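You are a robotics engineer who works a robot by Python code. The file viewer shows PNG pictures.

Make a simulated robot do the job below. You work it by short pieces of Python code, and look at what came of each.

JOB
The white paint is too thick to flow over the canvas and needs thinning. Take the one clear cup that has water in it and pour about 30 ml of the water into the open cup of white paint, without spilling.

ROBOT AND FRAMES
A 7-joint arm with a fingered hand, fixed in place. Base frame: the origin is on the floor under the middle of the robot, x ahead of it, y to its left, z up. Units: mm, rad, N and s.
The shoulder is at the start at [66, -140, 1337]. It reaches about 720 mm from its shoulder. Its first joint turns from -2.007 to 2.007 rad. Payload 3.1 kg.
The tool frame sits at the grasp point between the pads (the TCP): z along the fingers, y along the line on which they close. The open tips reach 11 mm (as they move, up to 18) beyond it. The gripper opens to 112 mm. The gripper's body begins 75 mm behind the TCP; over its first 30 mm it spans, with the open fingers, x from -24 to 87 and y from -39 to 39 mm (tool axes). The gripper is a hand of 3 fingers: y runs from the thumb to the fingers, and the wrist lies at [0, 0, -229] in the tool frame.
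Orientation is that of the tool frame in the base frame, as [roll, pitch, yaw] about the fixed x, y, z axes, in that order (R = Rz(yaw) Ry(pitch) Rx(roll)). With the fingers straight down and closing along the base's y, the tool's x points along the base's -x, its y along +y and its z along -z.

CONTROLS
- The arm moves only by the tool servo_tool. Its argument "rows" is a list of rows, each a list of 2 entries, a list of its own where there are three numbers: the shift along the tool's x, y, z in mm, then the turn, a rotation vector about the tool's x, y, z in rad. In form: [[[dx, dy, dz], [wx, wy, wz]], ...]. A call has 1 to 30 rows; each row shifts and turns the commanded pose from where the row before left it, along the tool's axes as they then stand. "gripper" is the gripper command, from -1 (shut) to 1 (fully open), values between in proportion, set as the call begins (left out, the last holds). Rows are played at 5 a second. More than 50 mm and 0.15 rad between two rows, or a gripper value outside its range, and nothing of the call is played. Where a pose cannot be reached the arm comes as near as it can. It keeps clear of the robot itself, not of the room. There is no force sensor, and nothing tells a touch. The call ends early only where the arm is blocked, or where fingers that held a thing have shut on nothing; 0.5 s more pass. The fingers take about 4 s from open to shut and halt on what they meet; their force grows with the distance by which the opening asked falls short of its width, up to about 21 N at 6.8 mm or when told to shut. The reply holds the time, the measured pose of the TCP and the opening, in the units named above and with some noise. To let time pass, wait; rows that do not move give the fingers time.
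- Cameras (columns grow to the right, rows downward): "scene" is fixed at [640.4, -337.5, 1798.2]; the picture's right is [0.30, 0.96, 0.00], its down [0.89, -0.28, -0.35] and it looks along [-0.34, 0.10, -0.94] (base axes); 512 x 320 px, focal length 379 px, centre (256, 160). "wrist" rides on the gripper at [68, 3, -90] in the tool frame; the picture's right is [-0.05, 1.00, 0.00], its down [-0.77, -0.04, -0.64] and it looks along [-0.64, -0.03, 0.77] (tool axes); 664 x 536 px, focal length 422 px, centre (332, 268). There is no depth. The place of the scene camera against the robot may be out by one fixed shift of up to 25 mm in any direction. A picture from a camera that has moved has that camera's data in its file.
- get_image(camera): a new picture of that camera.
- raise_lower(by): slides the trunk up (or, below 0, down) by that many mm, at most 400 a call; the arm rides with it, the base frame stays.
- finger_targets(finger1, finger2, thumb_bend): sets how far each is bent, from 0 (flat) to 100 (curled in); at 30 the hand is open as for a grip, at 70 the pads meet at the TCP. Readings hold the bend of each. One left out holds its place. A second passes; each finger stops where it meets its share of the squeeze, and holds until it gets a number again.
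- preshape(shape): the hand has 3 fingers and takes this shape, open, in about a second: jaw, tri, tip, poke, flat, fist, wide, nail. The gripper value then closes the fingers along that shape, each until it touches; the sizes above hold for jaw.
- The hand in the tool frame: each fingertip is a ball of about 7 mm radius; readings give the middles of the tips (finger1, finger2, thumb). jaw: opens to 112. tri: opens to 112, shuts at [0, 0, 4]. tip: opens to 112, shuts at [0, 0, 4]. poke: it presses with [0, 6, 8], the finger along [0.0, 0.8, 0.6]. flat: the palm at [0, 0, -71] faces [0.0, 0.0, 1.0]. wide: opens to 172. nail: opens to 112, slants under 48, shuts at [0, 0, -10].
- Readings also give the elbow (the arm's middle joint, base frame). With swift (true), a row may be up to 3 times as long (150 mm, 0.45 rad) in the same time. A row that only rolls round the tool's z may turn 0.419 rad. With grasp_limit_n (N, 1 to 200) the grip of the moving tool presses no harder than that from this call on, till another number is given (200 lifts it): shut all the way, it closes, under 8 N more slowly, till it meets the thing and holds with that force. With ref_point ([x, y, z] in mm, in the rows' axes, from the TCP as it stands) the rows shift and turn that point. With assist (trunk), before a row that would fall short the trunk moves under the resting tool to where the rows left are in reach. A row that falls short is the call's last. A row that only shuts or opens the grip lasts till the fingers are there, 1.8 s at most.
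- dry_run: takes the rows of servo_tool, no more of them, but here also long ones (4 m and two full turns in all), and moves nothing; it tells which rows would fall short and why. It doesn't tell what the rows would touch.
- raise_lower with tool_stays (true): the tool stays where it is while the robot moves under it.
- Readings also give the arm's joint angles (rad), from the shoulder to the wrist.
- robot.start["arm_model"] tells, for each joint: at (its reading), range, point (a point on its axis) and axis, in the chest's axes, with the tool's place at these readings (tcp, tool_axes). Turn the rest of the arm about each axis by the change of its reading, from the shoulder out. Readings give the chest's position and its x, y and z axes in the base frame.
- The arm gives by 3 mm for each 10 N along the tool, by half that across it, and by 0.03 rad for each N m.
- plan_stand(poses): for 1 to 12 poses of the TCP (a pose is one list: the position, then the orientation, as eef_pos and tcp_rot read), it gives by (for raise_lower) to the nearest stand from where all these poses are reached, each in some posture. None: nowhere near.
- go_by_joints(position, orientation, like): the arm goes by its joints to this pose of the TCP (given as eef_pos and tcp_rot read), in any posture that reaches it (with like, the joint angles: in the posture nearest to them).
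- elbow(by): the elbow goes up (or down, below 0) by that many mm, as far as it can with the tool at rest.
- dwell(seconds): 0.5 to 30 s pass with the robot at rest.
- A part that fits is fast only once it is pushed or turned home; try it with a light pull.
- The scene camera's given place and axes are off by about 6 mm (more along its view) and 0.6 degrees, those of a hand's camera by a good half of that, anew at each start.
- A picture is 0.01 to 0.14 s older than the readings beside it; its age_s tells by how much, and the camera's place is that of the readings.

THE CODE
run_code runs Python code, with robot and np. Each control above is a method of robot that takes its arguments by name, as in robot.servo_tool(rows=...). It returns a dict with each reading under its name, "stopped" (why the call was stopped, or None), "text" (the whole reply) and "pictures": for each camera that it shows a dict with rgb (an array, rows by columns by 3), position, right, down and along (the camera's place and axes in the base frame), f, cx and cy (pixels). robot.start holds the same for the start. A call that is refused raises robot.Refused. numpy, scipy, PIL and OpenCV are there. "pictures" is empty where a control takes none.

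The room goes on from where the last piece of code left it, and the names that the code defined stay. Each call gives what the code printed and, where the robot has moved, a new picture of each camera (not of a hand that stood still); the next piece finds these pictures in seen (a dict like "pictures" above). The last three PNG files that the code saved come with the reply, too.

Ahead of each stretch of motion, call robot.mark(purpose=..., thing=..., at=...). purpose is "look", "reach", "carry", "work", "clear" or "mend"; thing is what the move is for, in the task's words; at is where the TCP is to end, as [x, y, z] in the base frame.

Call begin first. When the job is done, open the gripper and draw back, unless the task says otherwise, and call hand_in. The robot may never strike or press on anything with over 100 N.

Request:
begin()

```text
The code runs in /workdir/runs/start0.
time: 0.0
eef_pos: [238.9, -347.0, 1317.1]
tcp_rot: [-3.141, 0.0, 3.14]
finger_gap: 112.1
shape: jaw
bend: [30.0, 30.0, 30.0]
fingertips: [[10.1, 61.9, 5.1], [-9.5, 61.7, 5.4], [0.2, -63.0, 4.1]]
joint angles: [1.527, -0.654, 0.049, 1.878, 0.0, 1.215, -2.442]
elbow: [94.8, -174.2, 1591.9]
trunk travel left (down, up): [-934.0, 56.0]
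chest position: [-0.3, -1.3, 1360.6]
chest axes: [[1.0, -0.0002, 0.0003], [0.0002, 1.0, 0.0008], [-0.0003, -0.0008, 1.0]]
at 0 s; pictures: scene, wrist
```

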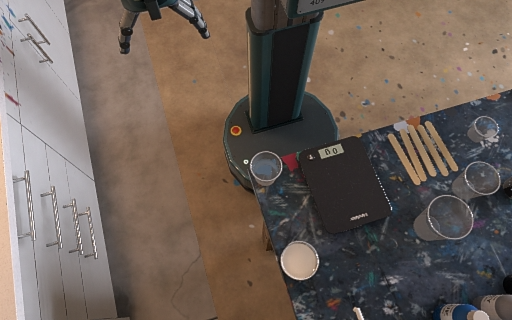

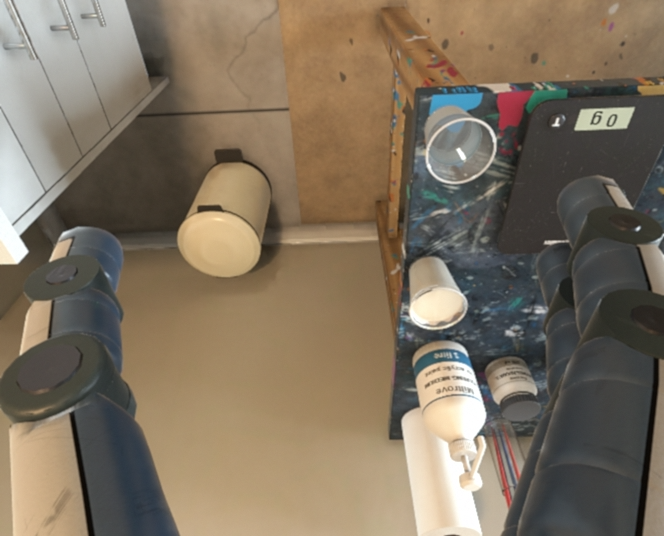

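```python
import numpy as np, cv2
from PIL import Image
s=robot.start
print(s.keys())
print(s['text'])
print(s['arm_model'])
for k,p in s['pictures'].items():
    print(k,{a:(b if a!='rgb' else b.shape) for a,b in p.items()})
def crop(p,box,sc,name):
    im=Image.fromarray(p['rgb'] if isinstance(p,dict) else p).crop(box)
    im=im.resize((int(im.width*sc),int(im.height*sc)),Image.BICUBIC); im.save(name)
P0=s['pictures']
crop(P0['scene'],(220,80,512,320),4.5,'a.png')
crop(P0['wrist'],(380,60,664,360),4,'b.png')
```

```text
dict_keys(['stopped', 'text', 'time', 'eef_pos', 'tcp_rot', 'finger_gap', 'shape', 'bend', 'fingertips', 'joint angles', 'elbow', 'trunk travel left (down, up)', 'chest position', 'chest axes', 'pictures', 'arm_model'])
time: 0.0
eef_pos: [238.9, -347.0, 1317.1]
tcp_rot: [-3.141, 0.0, 3.14]
finger_gap: 112.1
shape: jaw
bend: [30.0, 30.0, 30.0]
fingertips: [[10.1, 61.9, 5.1], [-9.5, 61.7, 5.4], [0.2, -63.0, 4.1]]
joint angles: [1.527, -0.654, 0.049, 1.878, 0.0, 1.215, -2.442]
elbow: [94.8, -174.2, 1591.9]
trunk travel left (down, up): [-934.0, 56.0]
chest position: [-0.3, -1.3, 1360.6]
chest axes: [[1.0, -0.0002, 0.0003], [0.0002, 1.0, 0.0008], [-0.0003, -0.0008, 1.0]]
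{'at': [1.52716, -0.65502, 0.04957, 1.87728, 0.0, 1.21475, -2.44259], 'range': [[-1.95477, 1.95477], [-2.35619, 2.35619], [-0.31416, 2.70526], [0.03491, 2.56563], [-2.86234, 2.86234], [-2.00713, 2.00713], [-3.00197, 3.00197]], 'point': [[60.4, 1.0, -102.9], [66.5, -138.8, -22.8], [66.5, -138.8, -2.8], [95.5, -173.1, 230.7], [146.9, -234.2, 236.7], [240.0, -345.1, 183.0], [239.9, -345.2, 113.0]], 'axis': [[-0.0003, -0.0008, -1.0], [-0.0003, -0.0008, -1.0], [0.7657, 0.6431, -0.0007], [0.7657, 0.6431, -0.0007], [0.6027, -0.718, -0.3482], [0.7657, 0.6432, -0.0008], [-0.0003, -0.0008, -1.0]], 'slides': [False, False, False, False, False, False, False], 'tcp': [239.9, -345.3, -45.8], 'tool_axes': [[-1.0, 0.0005, 0.0003], [0.0005, 1.0, -0.0008], [-0.0003, -0.0008, -1.0]]}
scene {'position': array([ 640.4, -337.5, 1798.2]), 'right': array([0.2957, 0.9553, 0.    ]), 'down': array([ 0.8933, -0.2766, -0.3542]), 'along': array([-0.3384,  0.1048, -0.9352]), 'f': 378.6, 'cx': 256.0, 'cy': 160.0, 'age_s': 0.041, 'rgb': (320, 512, 3)}
wrist {'position': array([ 172.1, -344.6, 1407.4]), 'right': array([4.840e-02, 9.988e-01, 3.000e-04]), 'down': array([ 0.7712, -0.0376,  0.6355]), 'along': array([ 0.6348, -0.0305, -0.7721]), 'f': 422.5, 'cx': 332.0, 'cy': 268.0, 'age_s': 0.021, 'rgb': (536, 664, 3)}
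at 0 s; pictures: a.png, b.png
```

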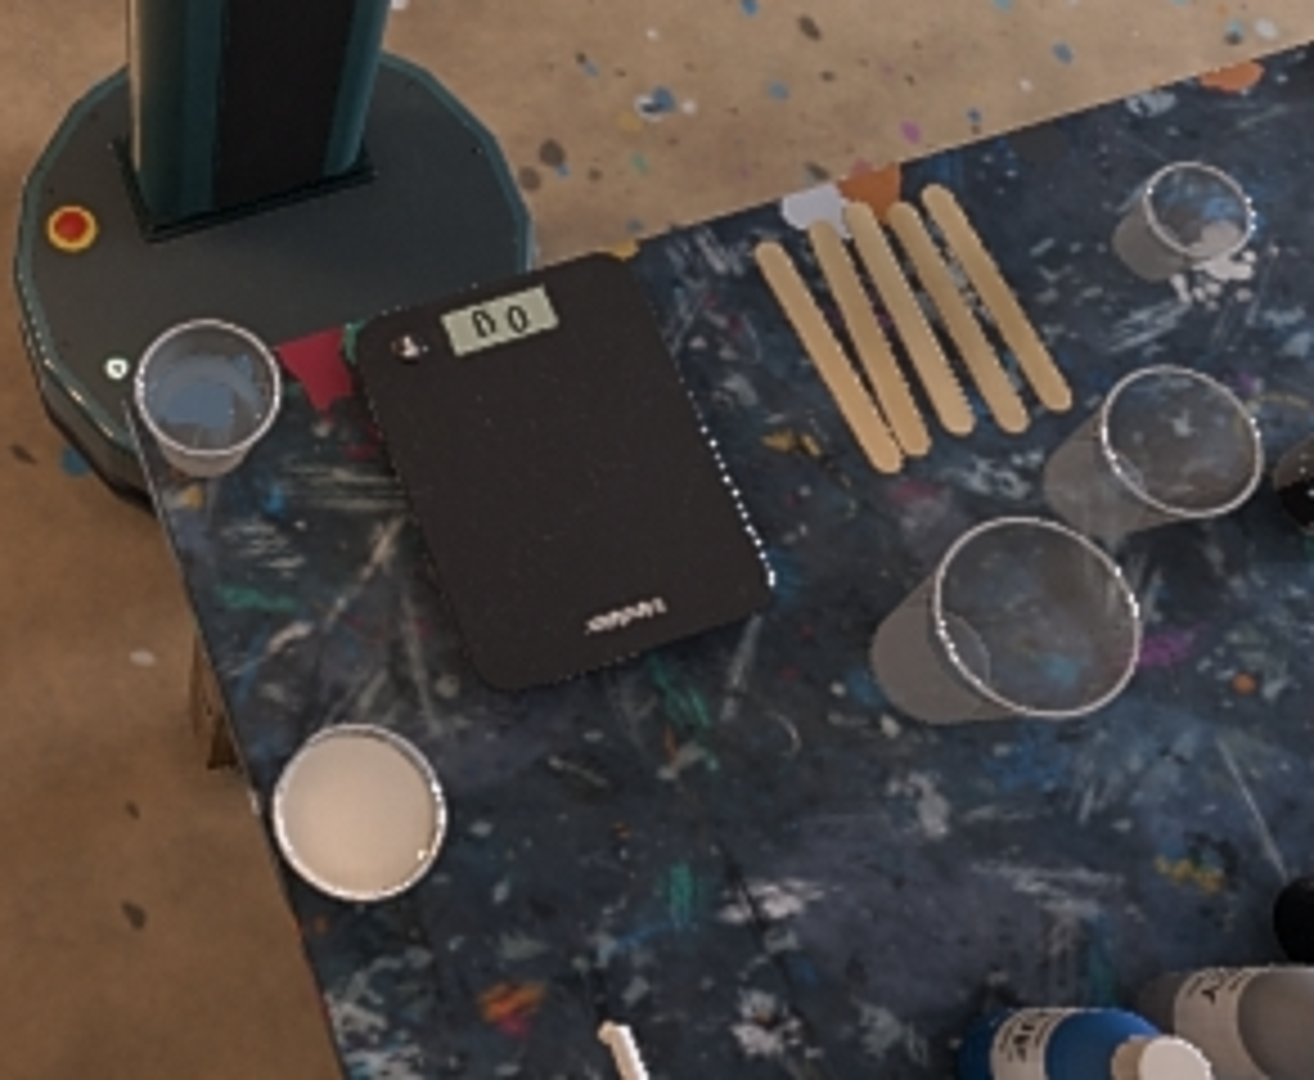

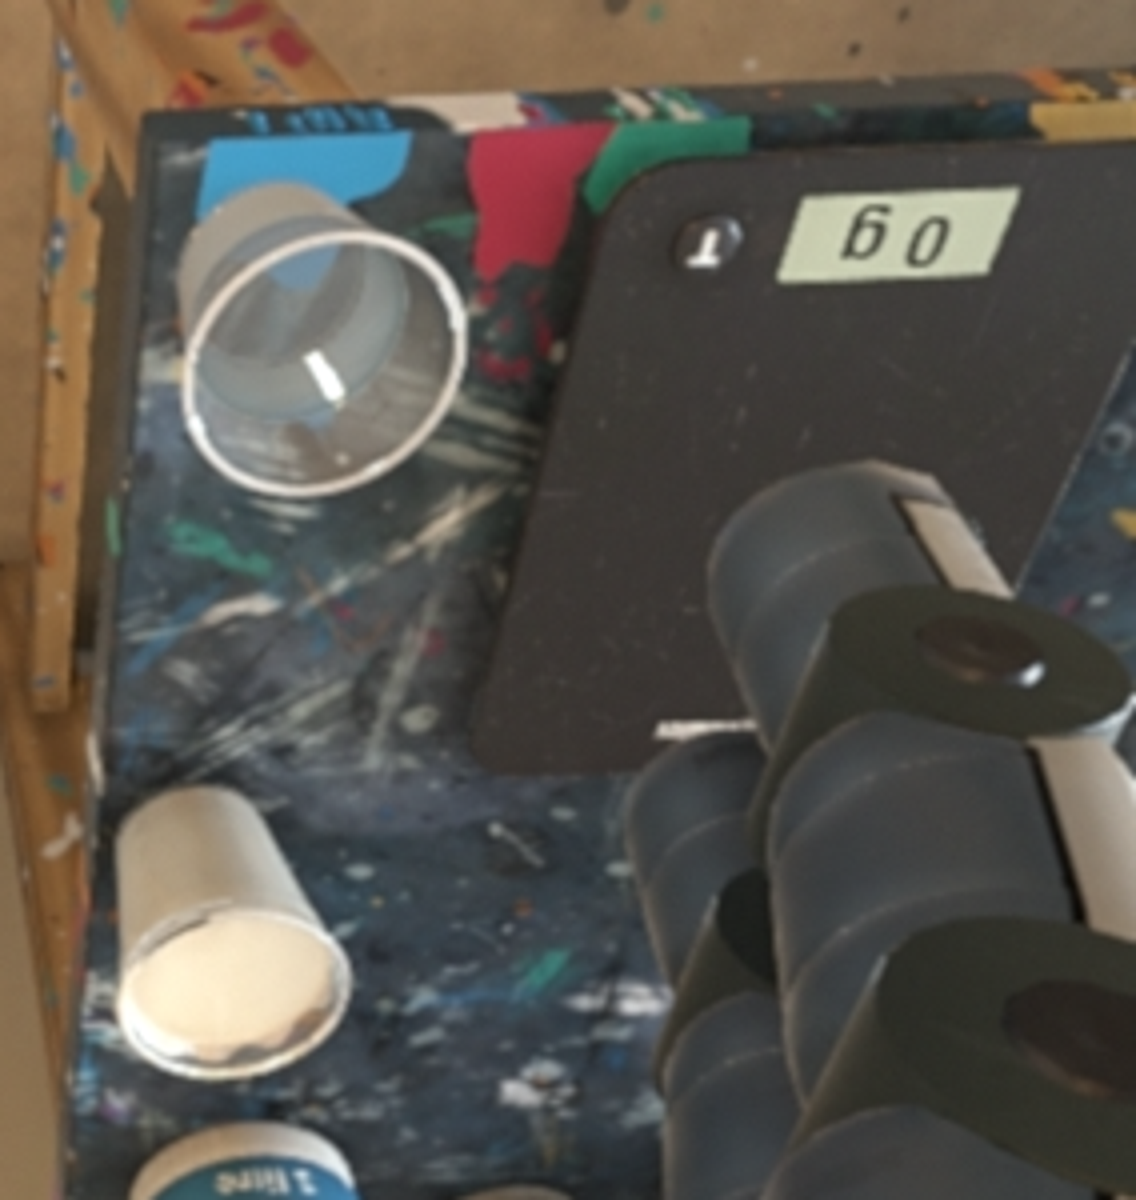

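```python
def avg(cam,n=8):
    ps=[robot.get_image(camera=cam)['pictures'][cam] for _ in range(n)]
    p=dict(ps[-1]); p['rgbf']=np.mean([q['rgb'].astype(float) for q in ps],0); p['rgb']=np.clip(p['rgbf']+.5,0,255).astype(np.uint8)
    for k in ('position','right','down','along'): p[k]=np.mean([q[k] for q in ps],0)
    return p
S0=avg('scene'); W0=avg('wrist')
print({k:W0[k] for k in ('position','right','down','along')})
crop(S0,(240,140,300,200),16,'a.png')
crop(W0,(410,90,510,195),10,'b.png')
crop(W0,(395,245,485,340),11,'c.png')
print(robot.get_image(camera='scene')['text'])
```

```text
{'position': array([ 172.1, -344.6, 1407.4]), 'right': array([4.840e-02, 9.988e-01, 3.000e-04]), 'down': array([ 0.7712, -0.0376,  0.6355]), 'along': array([ 0.6348, -0.0305, -0.7721])}
taken
at 0 s; pictures: a.png, b.png, c.png
```

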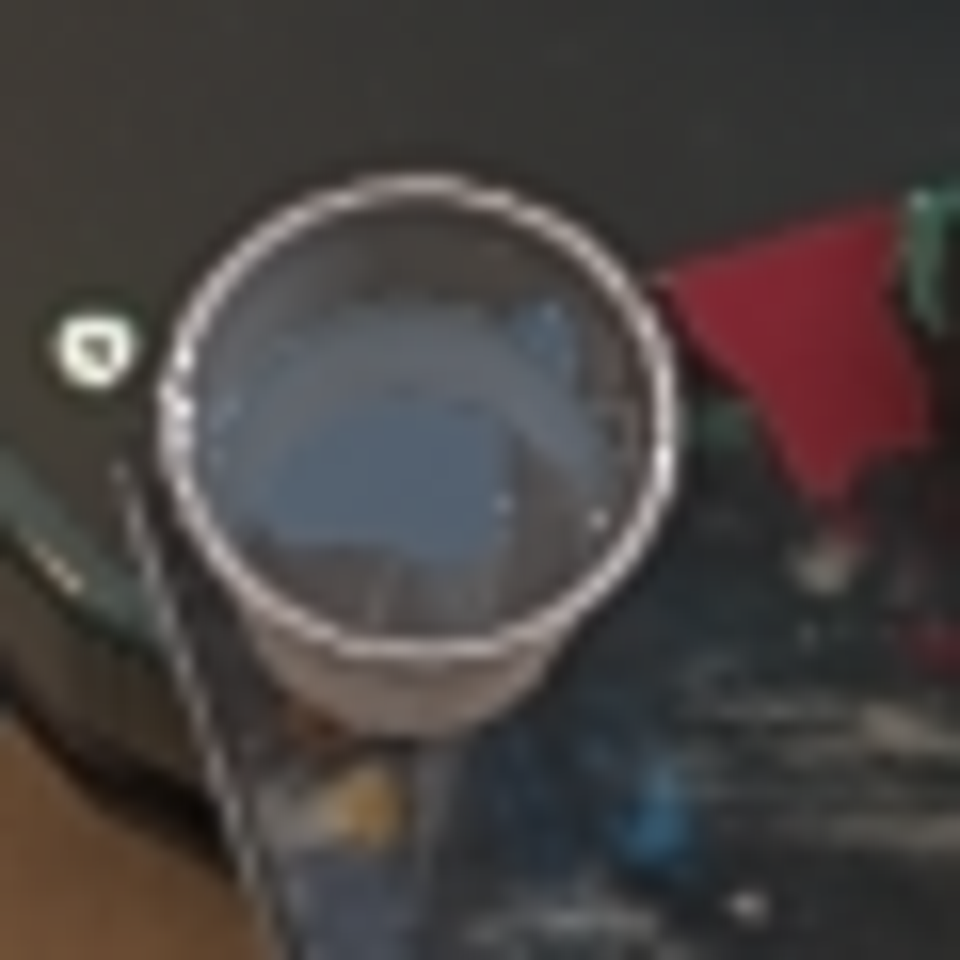

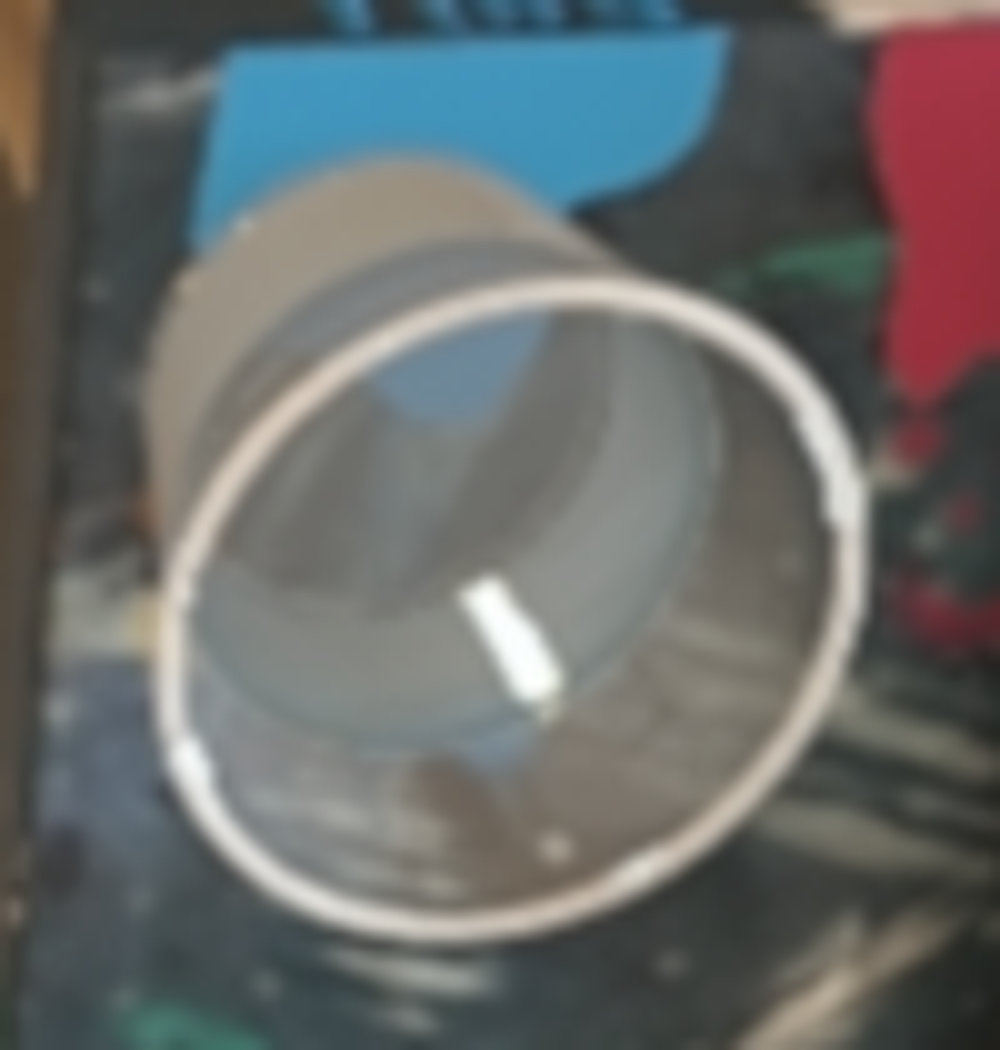

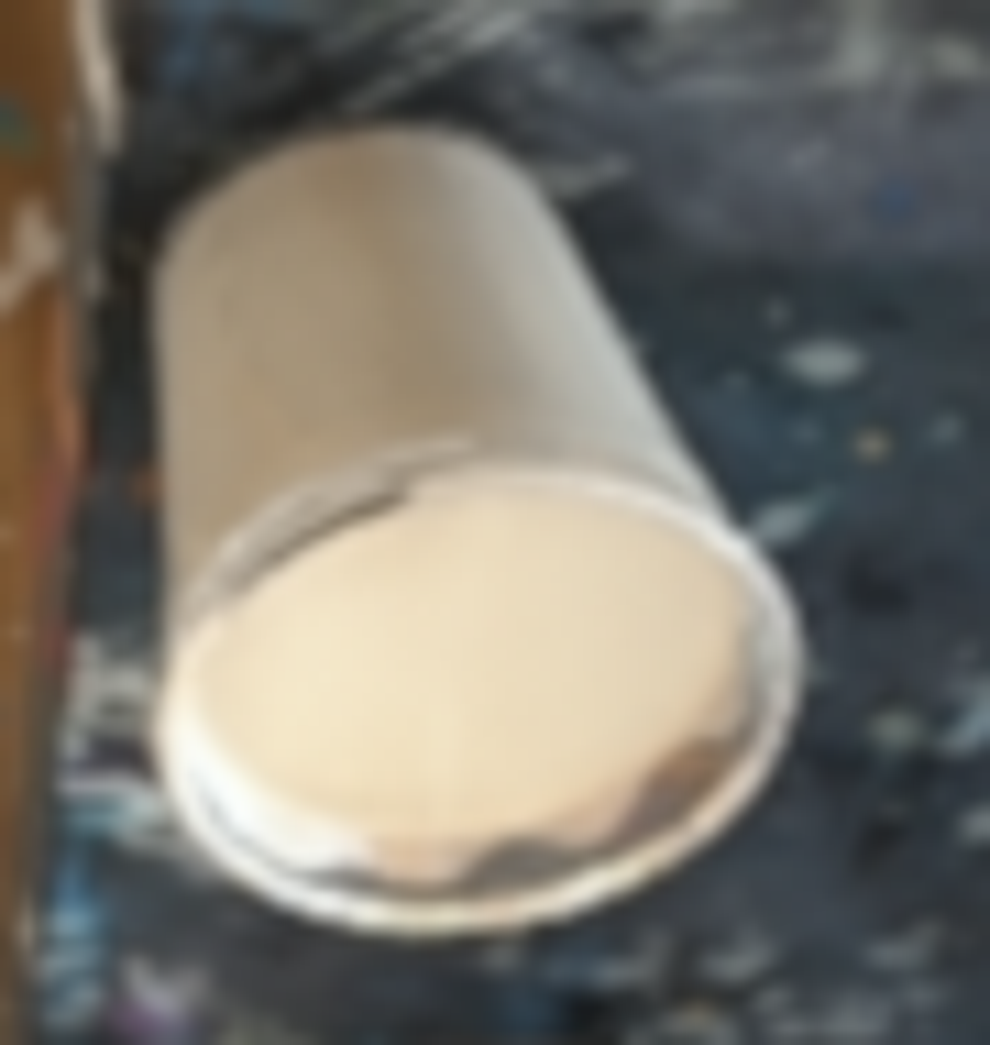

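```python
from scipy.optimize import least_squares
from scipy.spatial.transform import Rotation as Rot
def ray(p,u,v):
    d=p['along']+p['right']*(u-p['cx'])/p['f']+p['down']*(v-p['cy'])/p['f']; return d/np.linalg.norm(d)
def proj(p,X):
    X=np.atleast_2d(X)-p['position']; z=X@p['along']
    return np.c_[p['cx']+p['f']*(X@p['right'])/z,p['cy']+p['f']*(X@p['down'])/z]
def onz(p,u,v,z):
    d=ray(p,u,v); return p['position']+d*(z-p['position'][2])/d[2]
def tri(obs):
    A=np.zeros((3,3));b=np.zeros(3)
    for p,(u,v) in obs:
        d=ray(p,u,v);M=np.eye(3)-np.outer(d,d);A+=M;b+=M@p['position']
    X=np.linalg.solve(A,b); return X,[np.round(proj(p,X)[0]-uv,1) for p,uv in obs]
np.set_printoptions(precision=3,suppress=True)
w=lambda x,y:(380+x/4,60+y/4); sc=lambda x,y:(220+x/4.5,80+y/4.5)
for n,a,b in [('btn',(709,243),(407,347)),('d1',(804,197),(442,314)),('d2',(1021,187),(541,286)),('d3',(989,273),(558,326)),('d4',(777,283),(457,355)),('red',(468,130),(276,347)),('green',(545,972),(680,893)),('green2',(218,548),(258,598)),('wrim',(325,362),(208,388)),('prim',(234,992),(360,812))]:
    print(n,*tri([(W0,w(*a)),(S0,sc(*b))]))
crop(S0,(270,230,330,290),16,'a.png')
crop(S0,(400,105,512,250),8,'b.png')
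crop(W0,(370,240,600,536),4,'c.png')
```

```text
btn [ 358.576 -106.595  937.172] [array([-5.5,  1.2]), array([ 1.7, -1.5])]
d1 [346.594 -83.066 937.56 ] [array([-4.4,  1. ]), array([ 1.3, -1.2])]
d2 [346.779 -25.171 937.857] [array([-5. ,  1.2]), array([ 1.3, -1.3])]
d3 [371.17  -24.353 936.994] [array([-5.2,  1.1]), array([ 1.4, -1.4])]
d4 [371.105 -83.018 936.866] [array([-4.7,  0.9]), array([ 1.5, -1.3])]
red [ 330.977 -171.376  916.04 ] [array([-4.4,  0.9]), array([ 1.5, -1.1])]
green [665.686 -72.877 914.082] [array([-2.5,  0.1]), array([ 1.4, -0.9])]
green2 [ 462.775 -225.922  913.685] [array([-2.9,  0.3]), array([ 1.4, -0.8])]
wrim [ 366.234 -223.219  985.454] [array([-5.4,  0.8]), array([ 2.1, -1.3])]
prim [ 587.582 -222.816  996.643] [array([-2.8,  0.1]), array([ 1.6, -0.9])]
at 0 s; pictures: a.png, b.png, c.png
```

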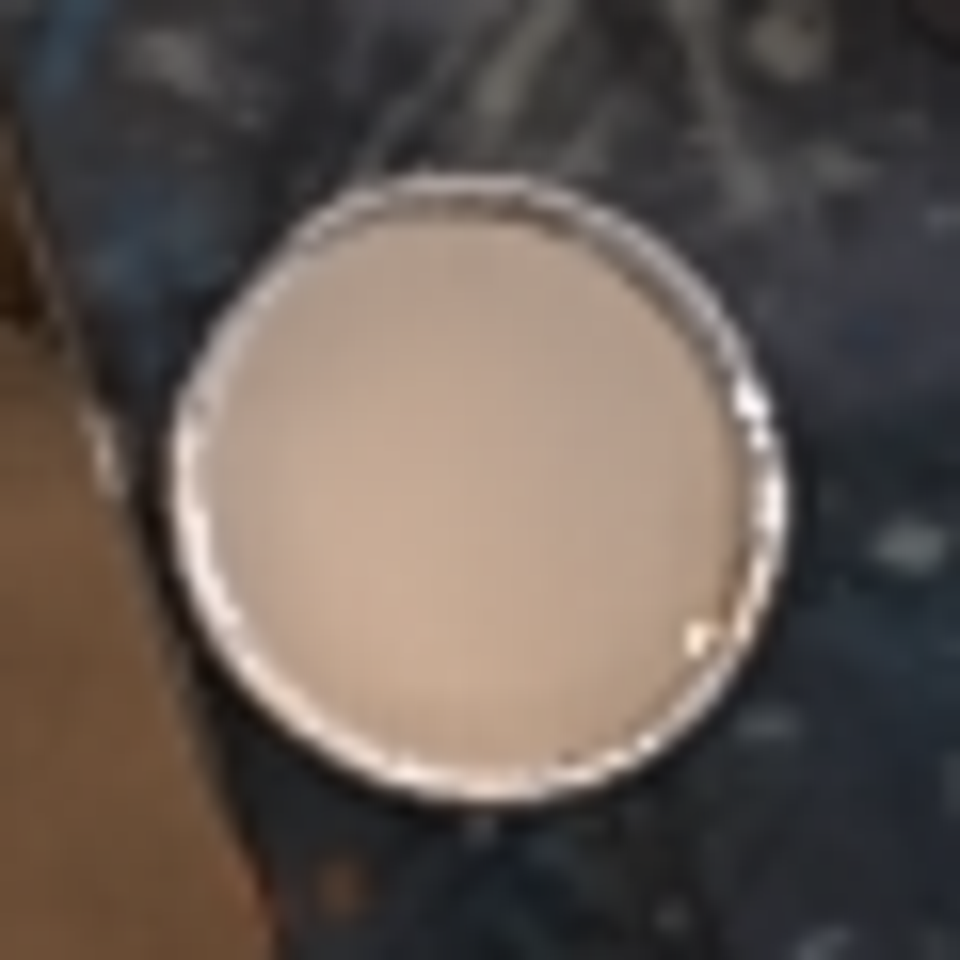

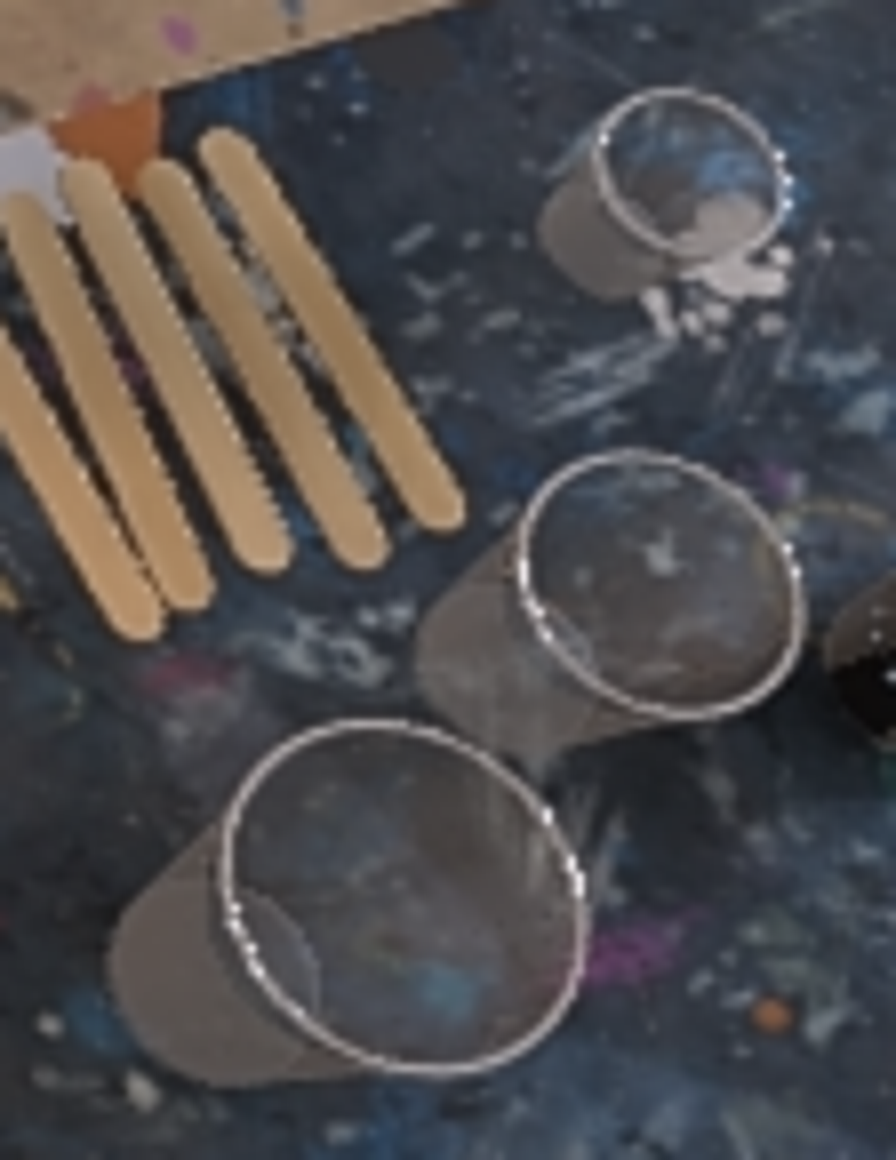

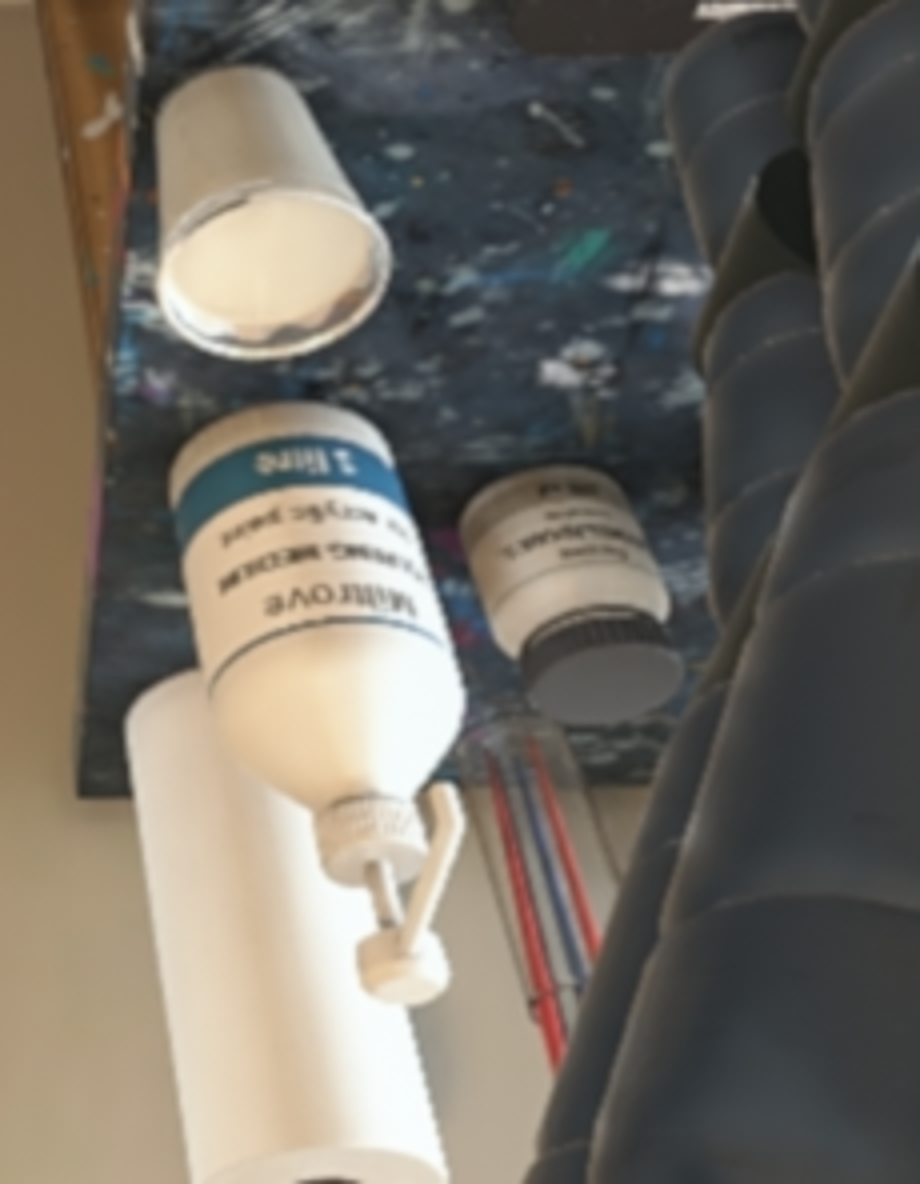

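```python
def circ(c,r,n=360):
    t=np.linspace(0,2*np.pi,n,endpoint=False); return np.c_[c[0]+r*np.cos(t),c[1]+r*np.sin(t),np.full(n,c[2])]
def cres(p,uv,c,r):
    P=np.array([onz(p,u,v,c[2]) for u,v in uv]); return np.hypot(P[:,0]-c[0],P[:,1]-c[1])-r
b=lambda L:[(410+x/10,90+y/10) for x,y in L]
rimW0=b([(580,288),(700,315),(800,400),(852,540),(820,700),(730,815),(620,885),(450,927),(300,897),(200,790),(170,660),(215,515),(320,385),(450,310)])
watW0=b([(500,240),(400,255),(300,315),(220,410),(718,440),(690,560),(610,660),(480,735),(370,750),(260,715),(200,640)])
botW0=b([(400,152),(320,170),(230,230),(165,320),(480,168),(610,380),(585,480),(380,618),(280,600)])
f=lambda x:np.r_[cres(W0,rimW0,(x[0],x[1],985.5),x[2]),cres(W0,watW0,(x[0],x[1],x[3]),x[4]),cres(W0,botW0,(x[0],x[1],x[5]),x[6])]
r=least_squares(f,[366,-223,35,945,29,914,25]);print(r.x,np.abs(r.fun).max())
c=lambda L:[(395+x/11,245+y/11) for x,y in L]
rimP0=c([(520,465),(650,490),(750,560),(792,660),(750,780),(620,875),(430,920),(280,885),(185,800),(170,700),(230,570),(370,480)])
r=least_squares(lambda x:cres(W0,rimP0,(x[0],x[1],996.6),x[2]),[587,-223,40]);print(r.x,np.abs(r.fun).max())
for n,uv in [('corner',(418,95)),('far edge',(396,432)),('bottle front',(440,341)),('scale corner',(499,251))]: print(n,onz(W0,*uv,914))
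print('nozzle',tri([(W0,(481,437)),(S0,(356,308))]))

def Rtool(az,pitch):
    a,p=np.radians(az),np.radians(pitch)
    z=np.array([np.cos(a)*np.cos(p),np.sin(a)*np.cos(p),-np.sin(p)]); x=np.array([np.cos(a)*np.sin(p),np.sin(a)*np.sin(p),np.cos(p)])
    return np.c_[x,np.cross(z,x),z]
def pose(r): return np.array(r['eef_pos'],float),Rot.from_euler('xyz',r['tcp_rot']).as_matrix()
def rpy(R): return Rot.from_matrix(R).as_euler('xyz').tolist()
def rows_from(p,R,path):
    rows=[]
    for q,Q in path:
        rows.append([(R.T@(q-p)).tolist(),Rot.from_matrix(R.T@Q).as_rotvec().tolist()]); p,R=q,Q
    return rows
AM=s['arm_model']
def fk(q,chest):
    p=np.array(AM['tcp']);R=np.array(AM['tool_axes']).T
    pts=[np.array(x) for x in AM['point']]
    for i in range(6,-1,-1):
        Q=Rot.from_rotvec(np.array(AM['axis'][i])*(q[i]-AM['at'][i])).as_matrix();o=np.array(AM['point'][i])
        p=o+Q@(p-o);R=Q@R
        for j in range(i+1,7): pts[j]=o+Q@(pts[j]-o)
    return p+chest,R,np.array(pts)+chest
lo,hi=np.array(AM['range']).T
def ik(p,R,q0,chest):
    def f(q):
        a,B,_=fk(q,chest); return np.r_[a-p,300*Rot.from_matrix(B.T@R).as_rotvec(),1.0*(q-q0)]
    r=least_squares(f,np.clip(q0,lo+1e-3,hi-1e-3),bounds=(lo,hi)); return r.x,np.linalg.norm(r.fun[:6])
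p0,R0=pose(s)
def slerp(R0,R1,t): return R0@Rot.from_rotvec(t*Rot.from_matrix(R0.T@R1).as_rotvec()).as_matrix()
for az in (30,45,60):
  for dz in (0,-150):
    Rg=Rtool(az,20); g=np.array([366,-220,960.]); pre=g-100*Rg[:,2]
    h=np.array([np.cos(np.radians(az)),np.sin(np.radians(az)),0])
    keys=[(p0,R0),(pre,Rg),(g,Rg),(np.array([587,-220,1040.])-75*h,Rtool(az,50)),(np.array([587,-220,1035.])-50*h,Rtool(az,92))]
    q=np.array(s['joint angles']);ch=np.array(s['chest position'])+[0,0,dz]
    print(az,dz)
    for (a,A),(b_,B) in zip(keys,keys[1:]):
        em=0
        for t in np.linspace(0,1,9)[1:]:
            q,e=ik(a+(b_-a)*t,slerp(A,B,t),q,ch);em=max(e,em)
        print('  ',q,round(em,1),fk(q,ch)[2][3])
  print(robot.plan_stand(poses=[list(a)+rpy(A) for a,A in keys[1:]])['text'])
```

```text
[ 367.91  -217.647   35.455  954.31    29.314  920.93    27.641] 0.8581135664636861
[ 588.8   -219.361   39.18 ] 2.0258868552652984
corner [ 329.294 -254.643  914.   ]
far edge [1056.285 -244.861  914.   ]
bottle front [ 753.567 -181.938  914.   ]
scale corner [ 557.453 -118.297  914.   ]
nozzle (array([ 695.81 , -179.356, 1124.831]), [array([-1.6, -0.1]), array([ 1. , -0.6])])
30 0
   [ 1.511 -0.067  1.667  1.598  1.22   1.177 -1.694] 0.0 [  97.878 -369.256 1302.059]
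   [ 1.278 -0.097  1.819  1.517  1.51   1.203 -1.778] 0.0 [ 184.198 -337.773 1267.638]
   [ 0.928 -0.211  1.164  1.658  1.499  0.656 -1.06 ] 0.0 [ 316.969 -263.005 1420.388]
   [ 0.473 -0.023  1.198  1.223 -0.042  0.74   0.628] 0.0 [ 393.116 -164.71  1412.342]
30 -150
   [ 1.467  0.002  1.026  2.186  1.173  1.195 -1.639] 0.0 [  96.752 -356.914 1301.442]
   [ 1.229 -0.016  1.18   2.204  1.496  1.193 -1.827] 0.0 [ 187.584 -347.912 1266.868]
   [ 0.883 -0.147  0.643  1.851  1.108  0.754 -0.573] 0.0 [ 273.421 -220.941 1376.257]
   [ 0.499 -0.057  0.804  1.286 -0.032  1.073  0.621] 0.0 [ 357.255 -149.464 1347.106]
by: None
45 0
   [ 1.418 -0.065  1.729  1.204  0.951  1.339 -1.39 ] 0.0 [ 130.426 -360.499 1287.813]
   [ 1.248 -0.108  1.838  1.255  1.2    1.24  -1.522] 0.0 [ 195.528 -331.439 1263.551]
   [ 0.936 -0.193  1.312  1.242  1.012  0.86  -0.752] 0.0 [ 316.919 -272.798 1385.86 ]
   [ 0.557 -0.123  1.243  1.12  -0.045  0.791  0.383] 0.0 [ 390.959 -172.46  1401.876]
45 -150
   [ 1.398 -0.036  1.092  1.828  0.94   1.349 -1.381] 0.0 [ 130.565 -357.585 1286.743]
   [ 1.226 -0.073  1.185  1.964  1.206  1.22  -1.577] 0.0 [ 201.137 -342.725 1265.68 ]
   [ 0.902 -0.147  0.835  1.461  0.854  1.021 -0.501] 0.0 [ 290.235 -245.108 1341.033]
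   [ 0.562 -0.129  0.855  1.188 -0.036  1.111  0.369] 0.0 [ 359.793 -158.368 1337.064]
by: None
60 0
   [ 1.271 -0.003  2.061  0.341  0.779  1.749 -1.043] 0.2 [ 158.548 -317.463 1217.726]
   [ 1.168 -0.075  1.934  0.886  0.932  1.407 -1.297] 0.0 [ 210.865 -313.98  1243.136]
   [ 0.789 -0.011  1.726  0.316  0.689  1.366 -0.493] 0.2 [ 320.793 -259.26  1288.536]
   [ 0.6   -0.175  1.301  0.991 -0.045  0.854  0.128] 0.0 [ 390.425 -176.639 1388.392]
60 -150
   [ 1.297 -0.039  1.225  1.421  0.772  1.571 -1.21 ] 0.0 [ 169.379 -356.559 1256.333]
   [ 1.177 -0.089  1.235  1.702  0.955  1.337 -1.394] 0.0 [ 222.021 -336.164 1253.925]
   [ 0.858 -0.102  1.115  0.894  0.692  1.379 -0.457] 0.0 [ 316.078 -261.306 1281.462]
   [ 0.615 -0.194  0.919  1.064 -0.037  1.162  0.117] 0.0 [ 363.809 -165.704 1323.998]
by: None
at 0 s; pictures: scene, wrist
```

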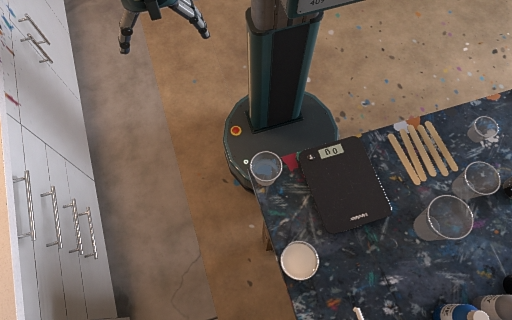

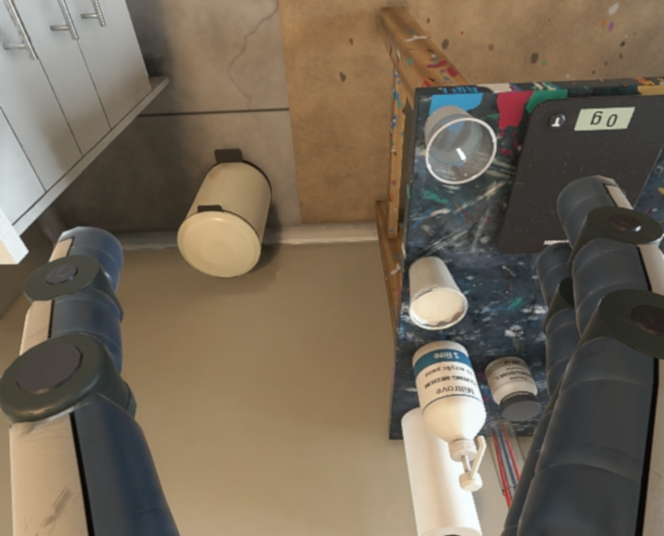

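```python
for az in (15,30,45):
    Rg=Rtool(az,20); g=np.array([367,-219,960.]); pre=g-100*Rg[:,2]
    h=np.array([np.cos(np.radians(az)),np.sin(np.radians(az)),0])
    keys=[(p0,R0),(pre,Rg),(g,Rg),(g+[0,0,80],Rg),(np.array([587,-220,1040.])-75*h,Rtool(az,50)),(np.array([587,-220,1035.])-50*h,Rtool(az,92))]
    print(az,[robot.plan_stand(poses=[[float(v) for v in a]+rpy(A)])['text'] for a,A in keys])
    print(robot.dry_run(rows=rows_from(p0,R0,keys[1:]))['text'])
```

```text
15 ['by: 0.0', 'by: 0.0', 'by: 0.0', 'by: 0.0', 'by: 0.0', 'by: None']
every row is in reach
fingertips at the last pose, as now bent (base frame): [[565.0, -289.0, 1029.0], [545.0, -294.0, 1030.0], [523.0, -171.0, 1030.0]]
30 ['by: 0.0', 'by: 0.0', 'by: 0.0', 'by: 0.0', 'by: -100.0', 'by: None']
every row is in reach
fingertips at the last pose, as now bent (base frame): [[584.0, -293.0, 1029.0], [566.0, -303.0, 1030.0], [512.0, -189.0, 1030.0]]
45 ['by: 0.0', 'by: -100.0', 'by: -100.0', 'by: 0.0', 'by: -100.0', 'by: None']
every row is in reach
fingertips at the last pose, as now bent (base frame): [[603.0, -291.0, 1029.0], [589.0, -305.0, 1029.0], [507.0, -210.0, 1030.0]]
at 0 s; pictures: scene, wrist
```

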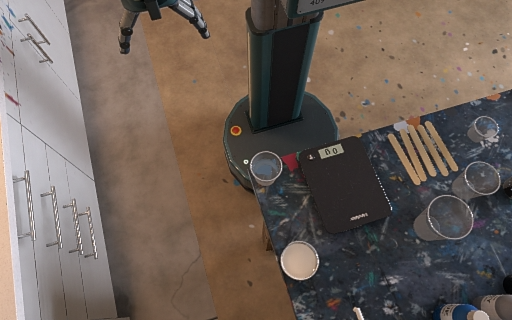

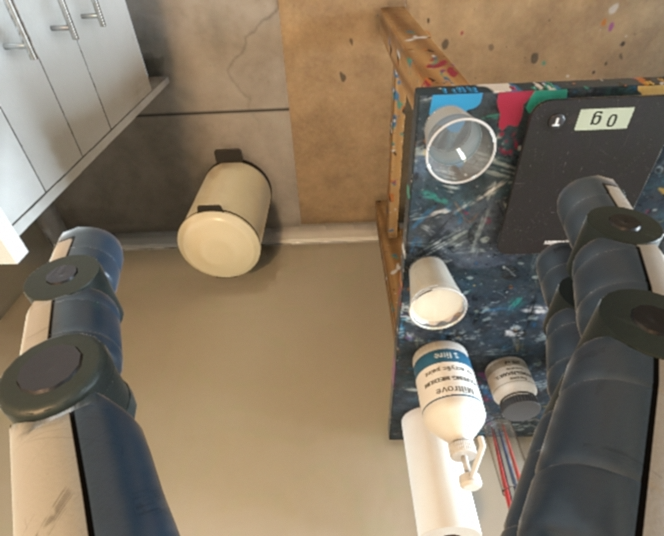

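```python
def ease(n,k=3,k2=None):
    k2=k if k2 is None else k2
    v=np.array([min(1,(i+1)/(k+1),(n-i)/(k2+1)) for i in range(n)]); return np.cumsum(v)/v.sum()
def line(a,A,b,B,n,k=3,k2=None): return [(a+(b-a)*t,slerp(A,B,t)) for t in ease(n,k,k2)]
def mx(rows): return max(np.linalg.norm(r[0]) for r in rows),max(np.linalg.norm(r[1]) for r in rows)
AZ=25;PIT=20
Rg=Rtool(AZ,PIT); g=np.array([367,-219,961.]); pre=g-90*Rg[:,2]+[0,0,22]
path=line(p0,R0,pre,Rg,24)
rows=rows_from(p0,R0,path);print(mx(rows))
d=robot.dry_run(rows=rows)['text'];print(d)
if d.startswith('every'):
    robot.mark(purpose='reach',thing='clear cup with water',at=g.tolist())
    r=robot.servo_tool(rows=rows,gripper=1);print(r['text']);cmd=path[-1]
    W1=avg('wrist');S1=avg('scene')
```

```text
(np.float64(15.294593593012637), np.float64(0.1325789181175011))
every row is in reach
fingertips at the last pose, as now bent (base frame): [[325.0, -307.0, 1021.0], [318.0, -310.0, 1002.0], [268.0, -195.0, 1012.0]]
time: 5.9
eef_pos: [291.1, -255.4, 1013.7]
tcp_rot: [3.139, -1.221, 0.445]
finger_gap: 112.1
shape: jaw
bend: [30.0, 30.0, 30.0]
fingertips: [[10.1, 61.9, 5.1], [-9.5, 61.7, 5.4], [0.2, -63.0, 4.1]]
joint angles: [1.468, -0.005, 1.599, 1.81, 1.344, 1.147, -1.852]
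elbow: [98.8, -375.9, 1315.9]
joints allow a turn about the tool's z of: [4.712, -1.047]
trunk travel left (down, up): [-934.0, 56.0]
chest position: [-1.4, -1.5, 1360.4]
chest axes: [[1.0, 0.0, 0.0005], [0.0, 1.0, 0.0012], [-0.0005, -0.0012, 1.0]]
at 6 s; pictures: scene, wrist
```

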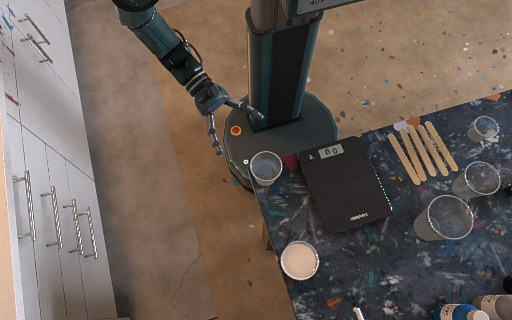

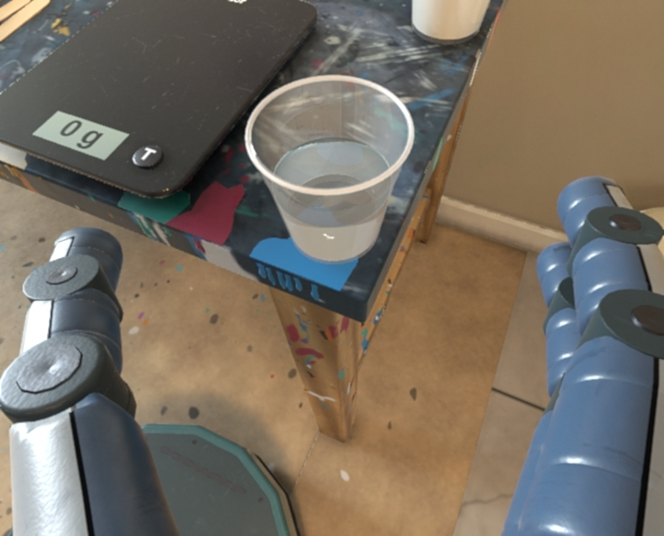

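```python
crop(W1,(230,60,430,280),6,'a.png')
crop(W1,(20,90,280,270),5,'b.png')
crop(W0,(480,80,650,150),8,'c.png')
print({k:W1[k] for k in ('position','right','down','along')})
```

```text
{'position': array([ 237.5, -282.2, 1107.2]), 'right': array([ 0.413, -0.91 , -0.043]), 'down': array([-0.794, -0.336, -0.507]), 'along': array([ 0.447,  0.244, -0.861])}
at 6 s; pictures: a.png, b.png, c.png
```

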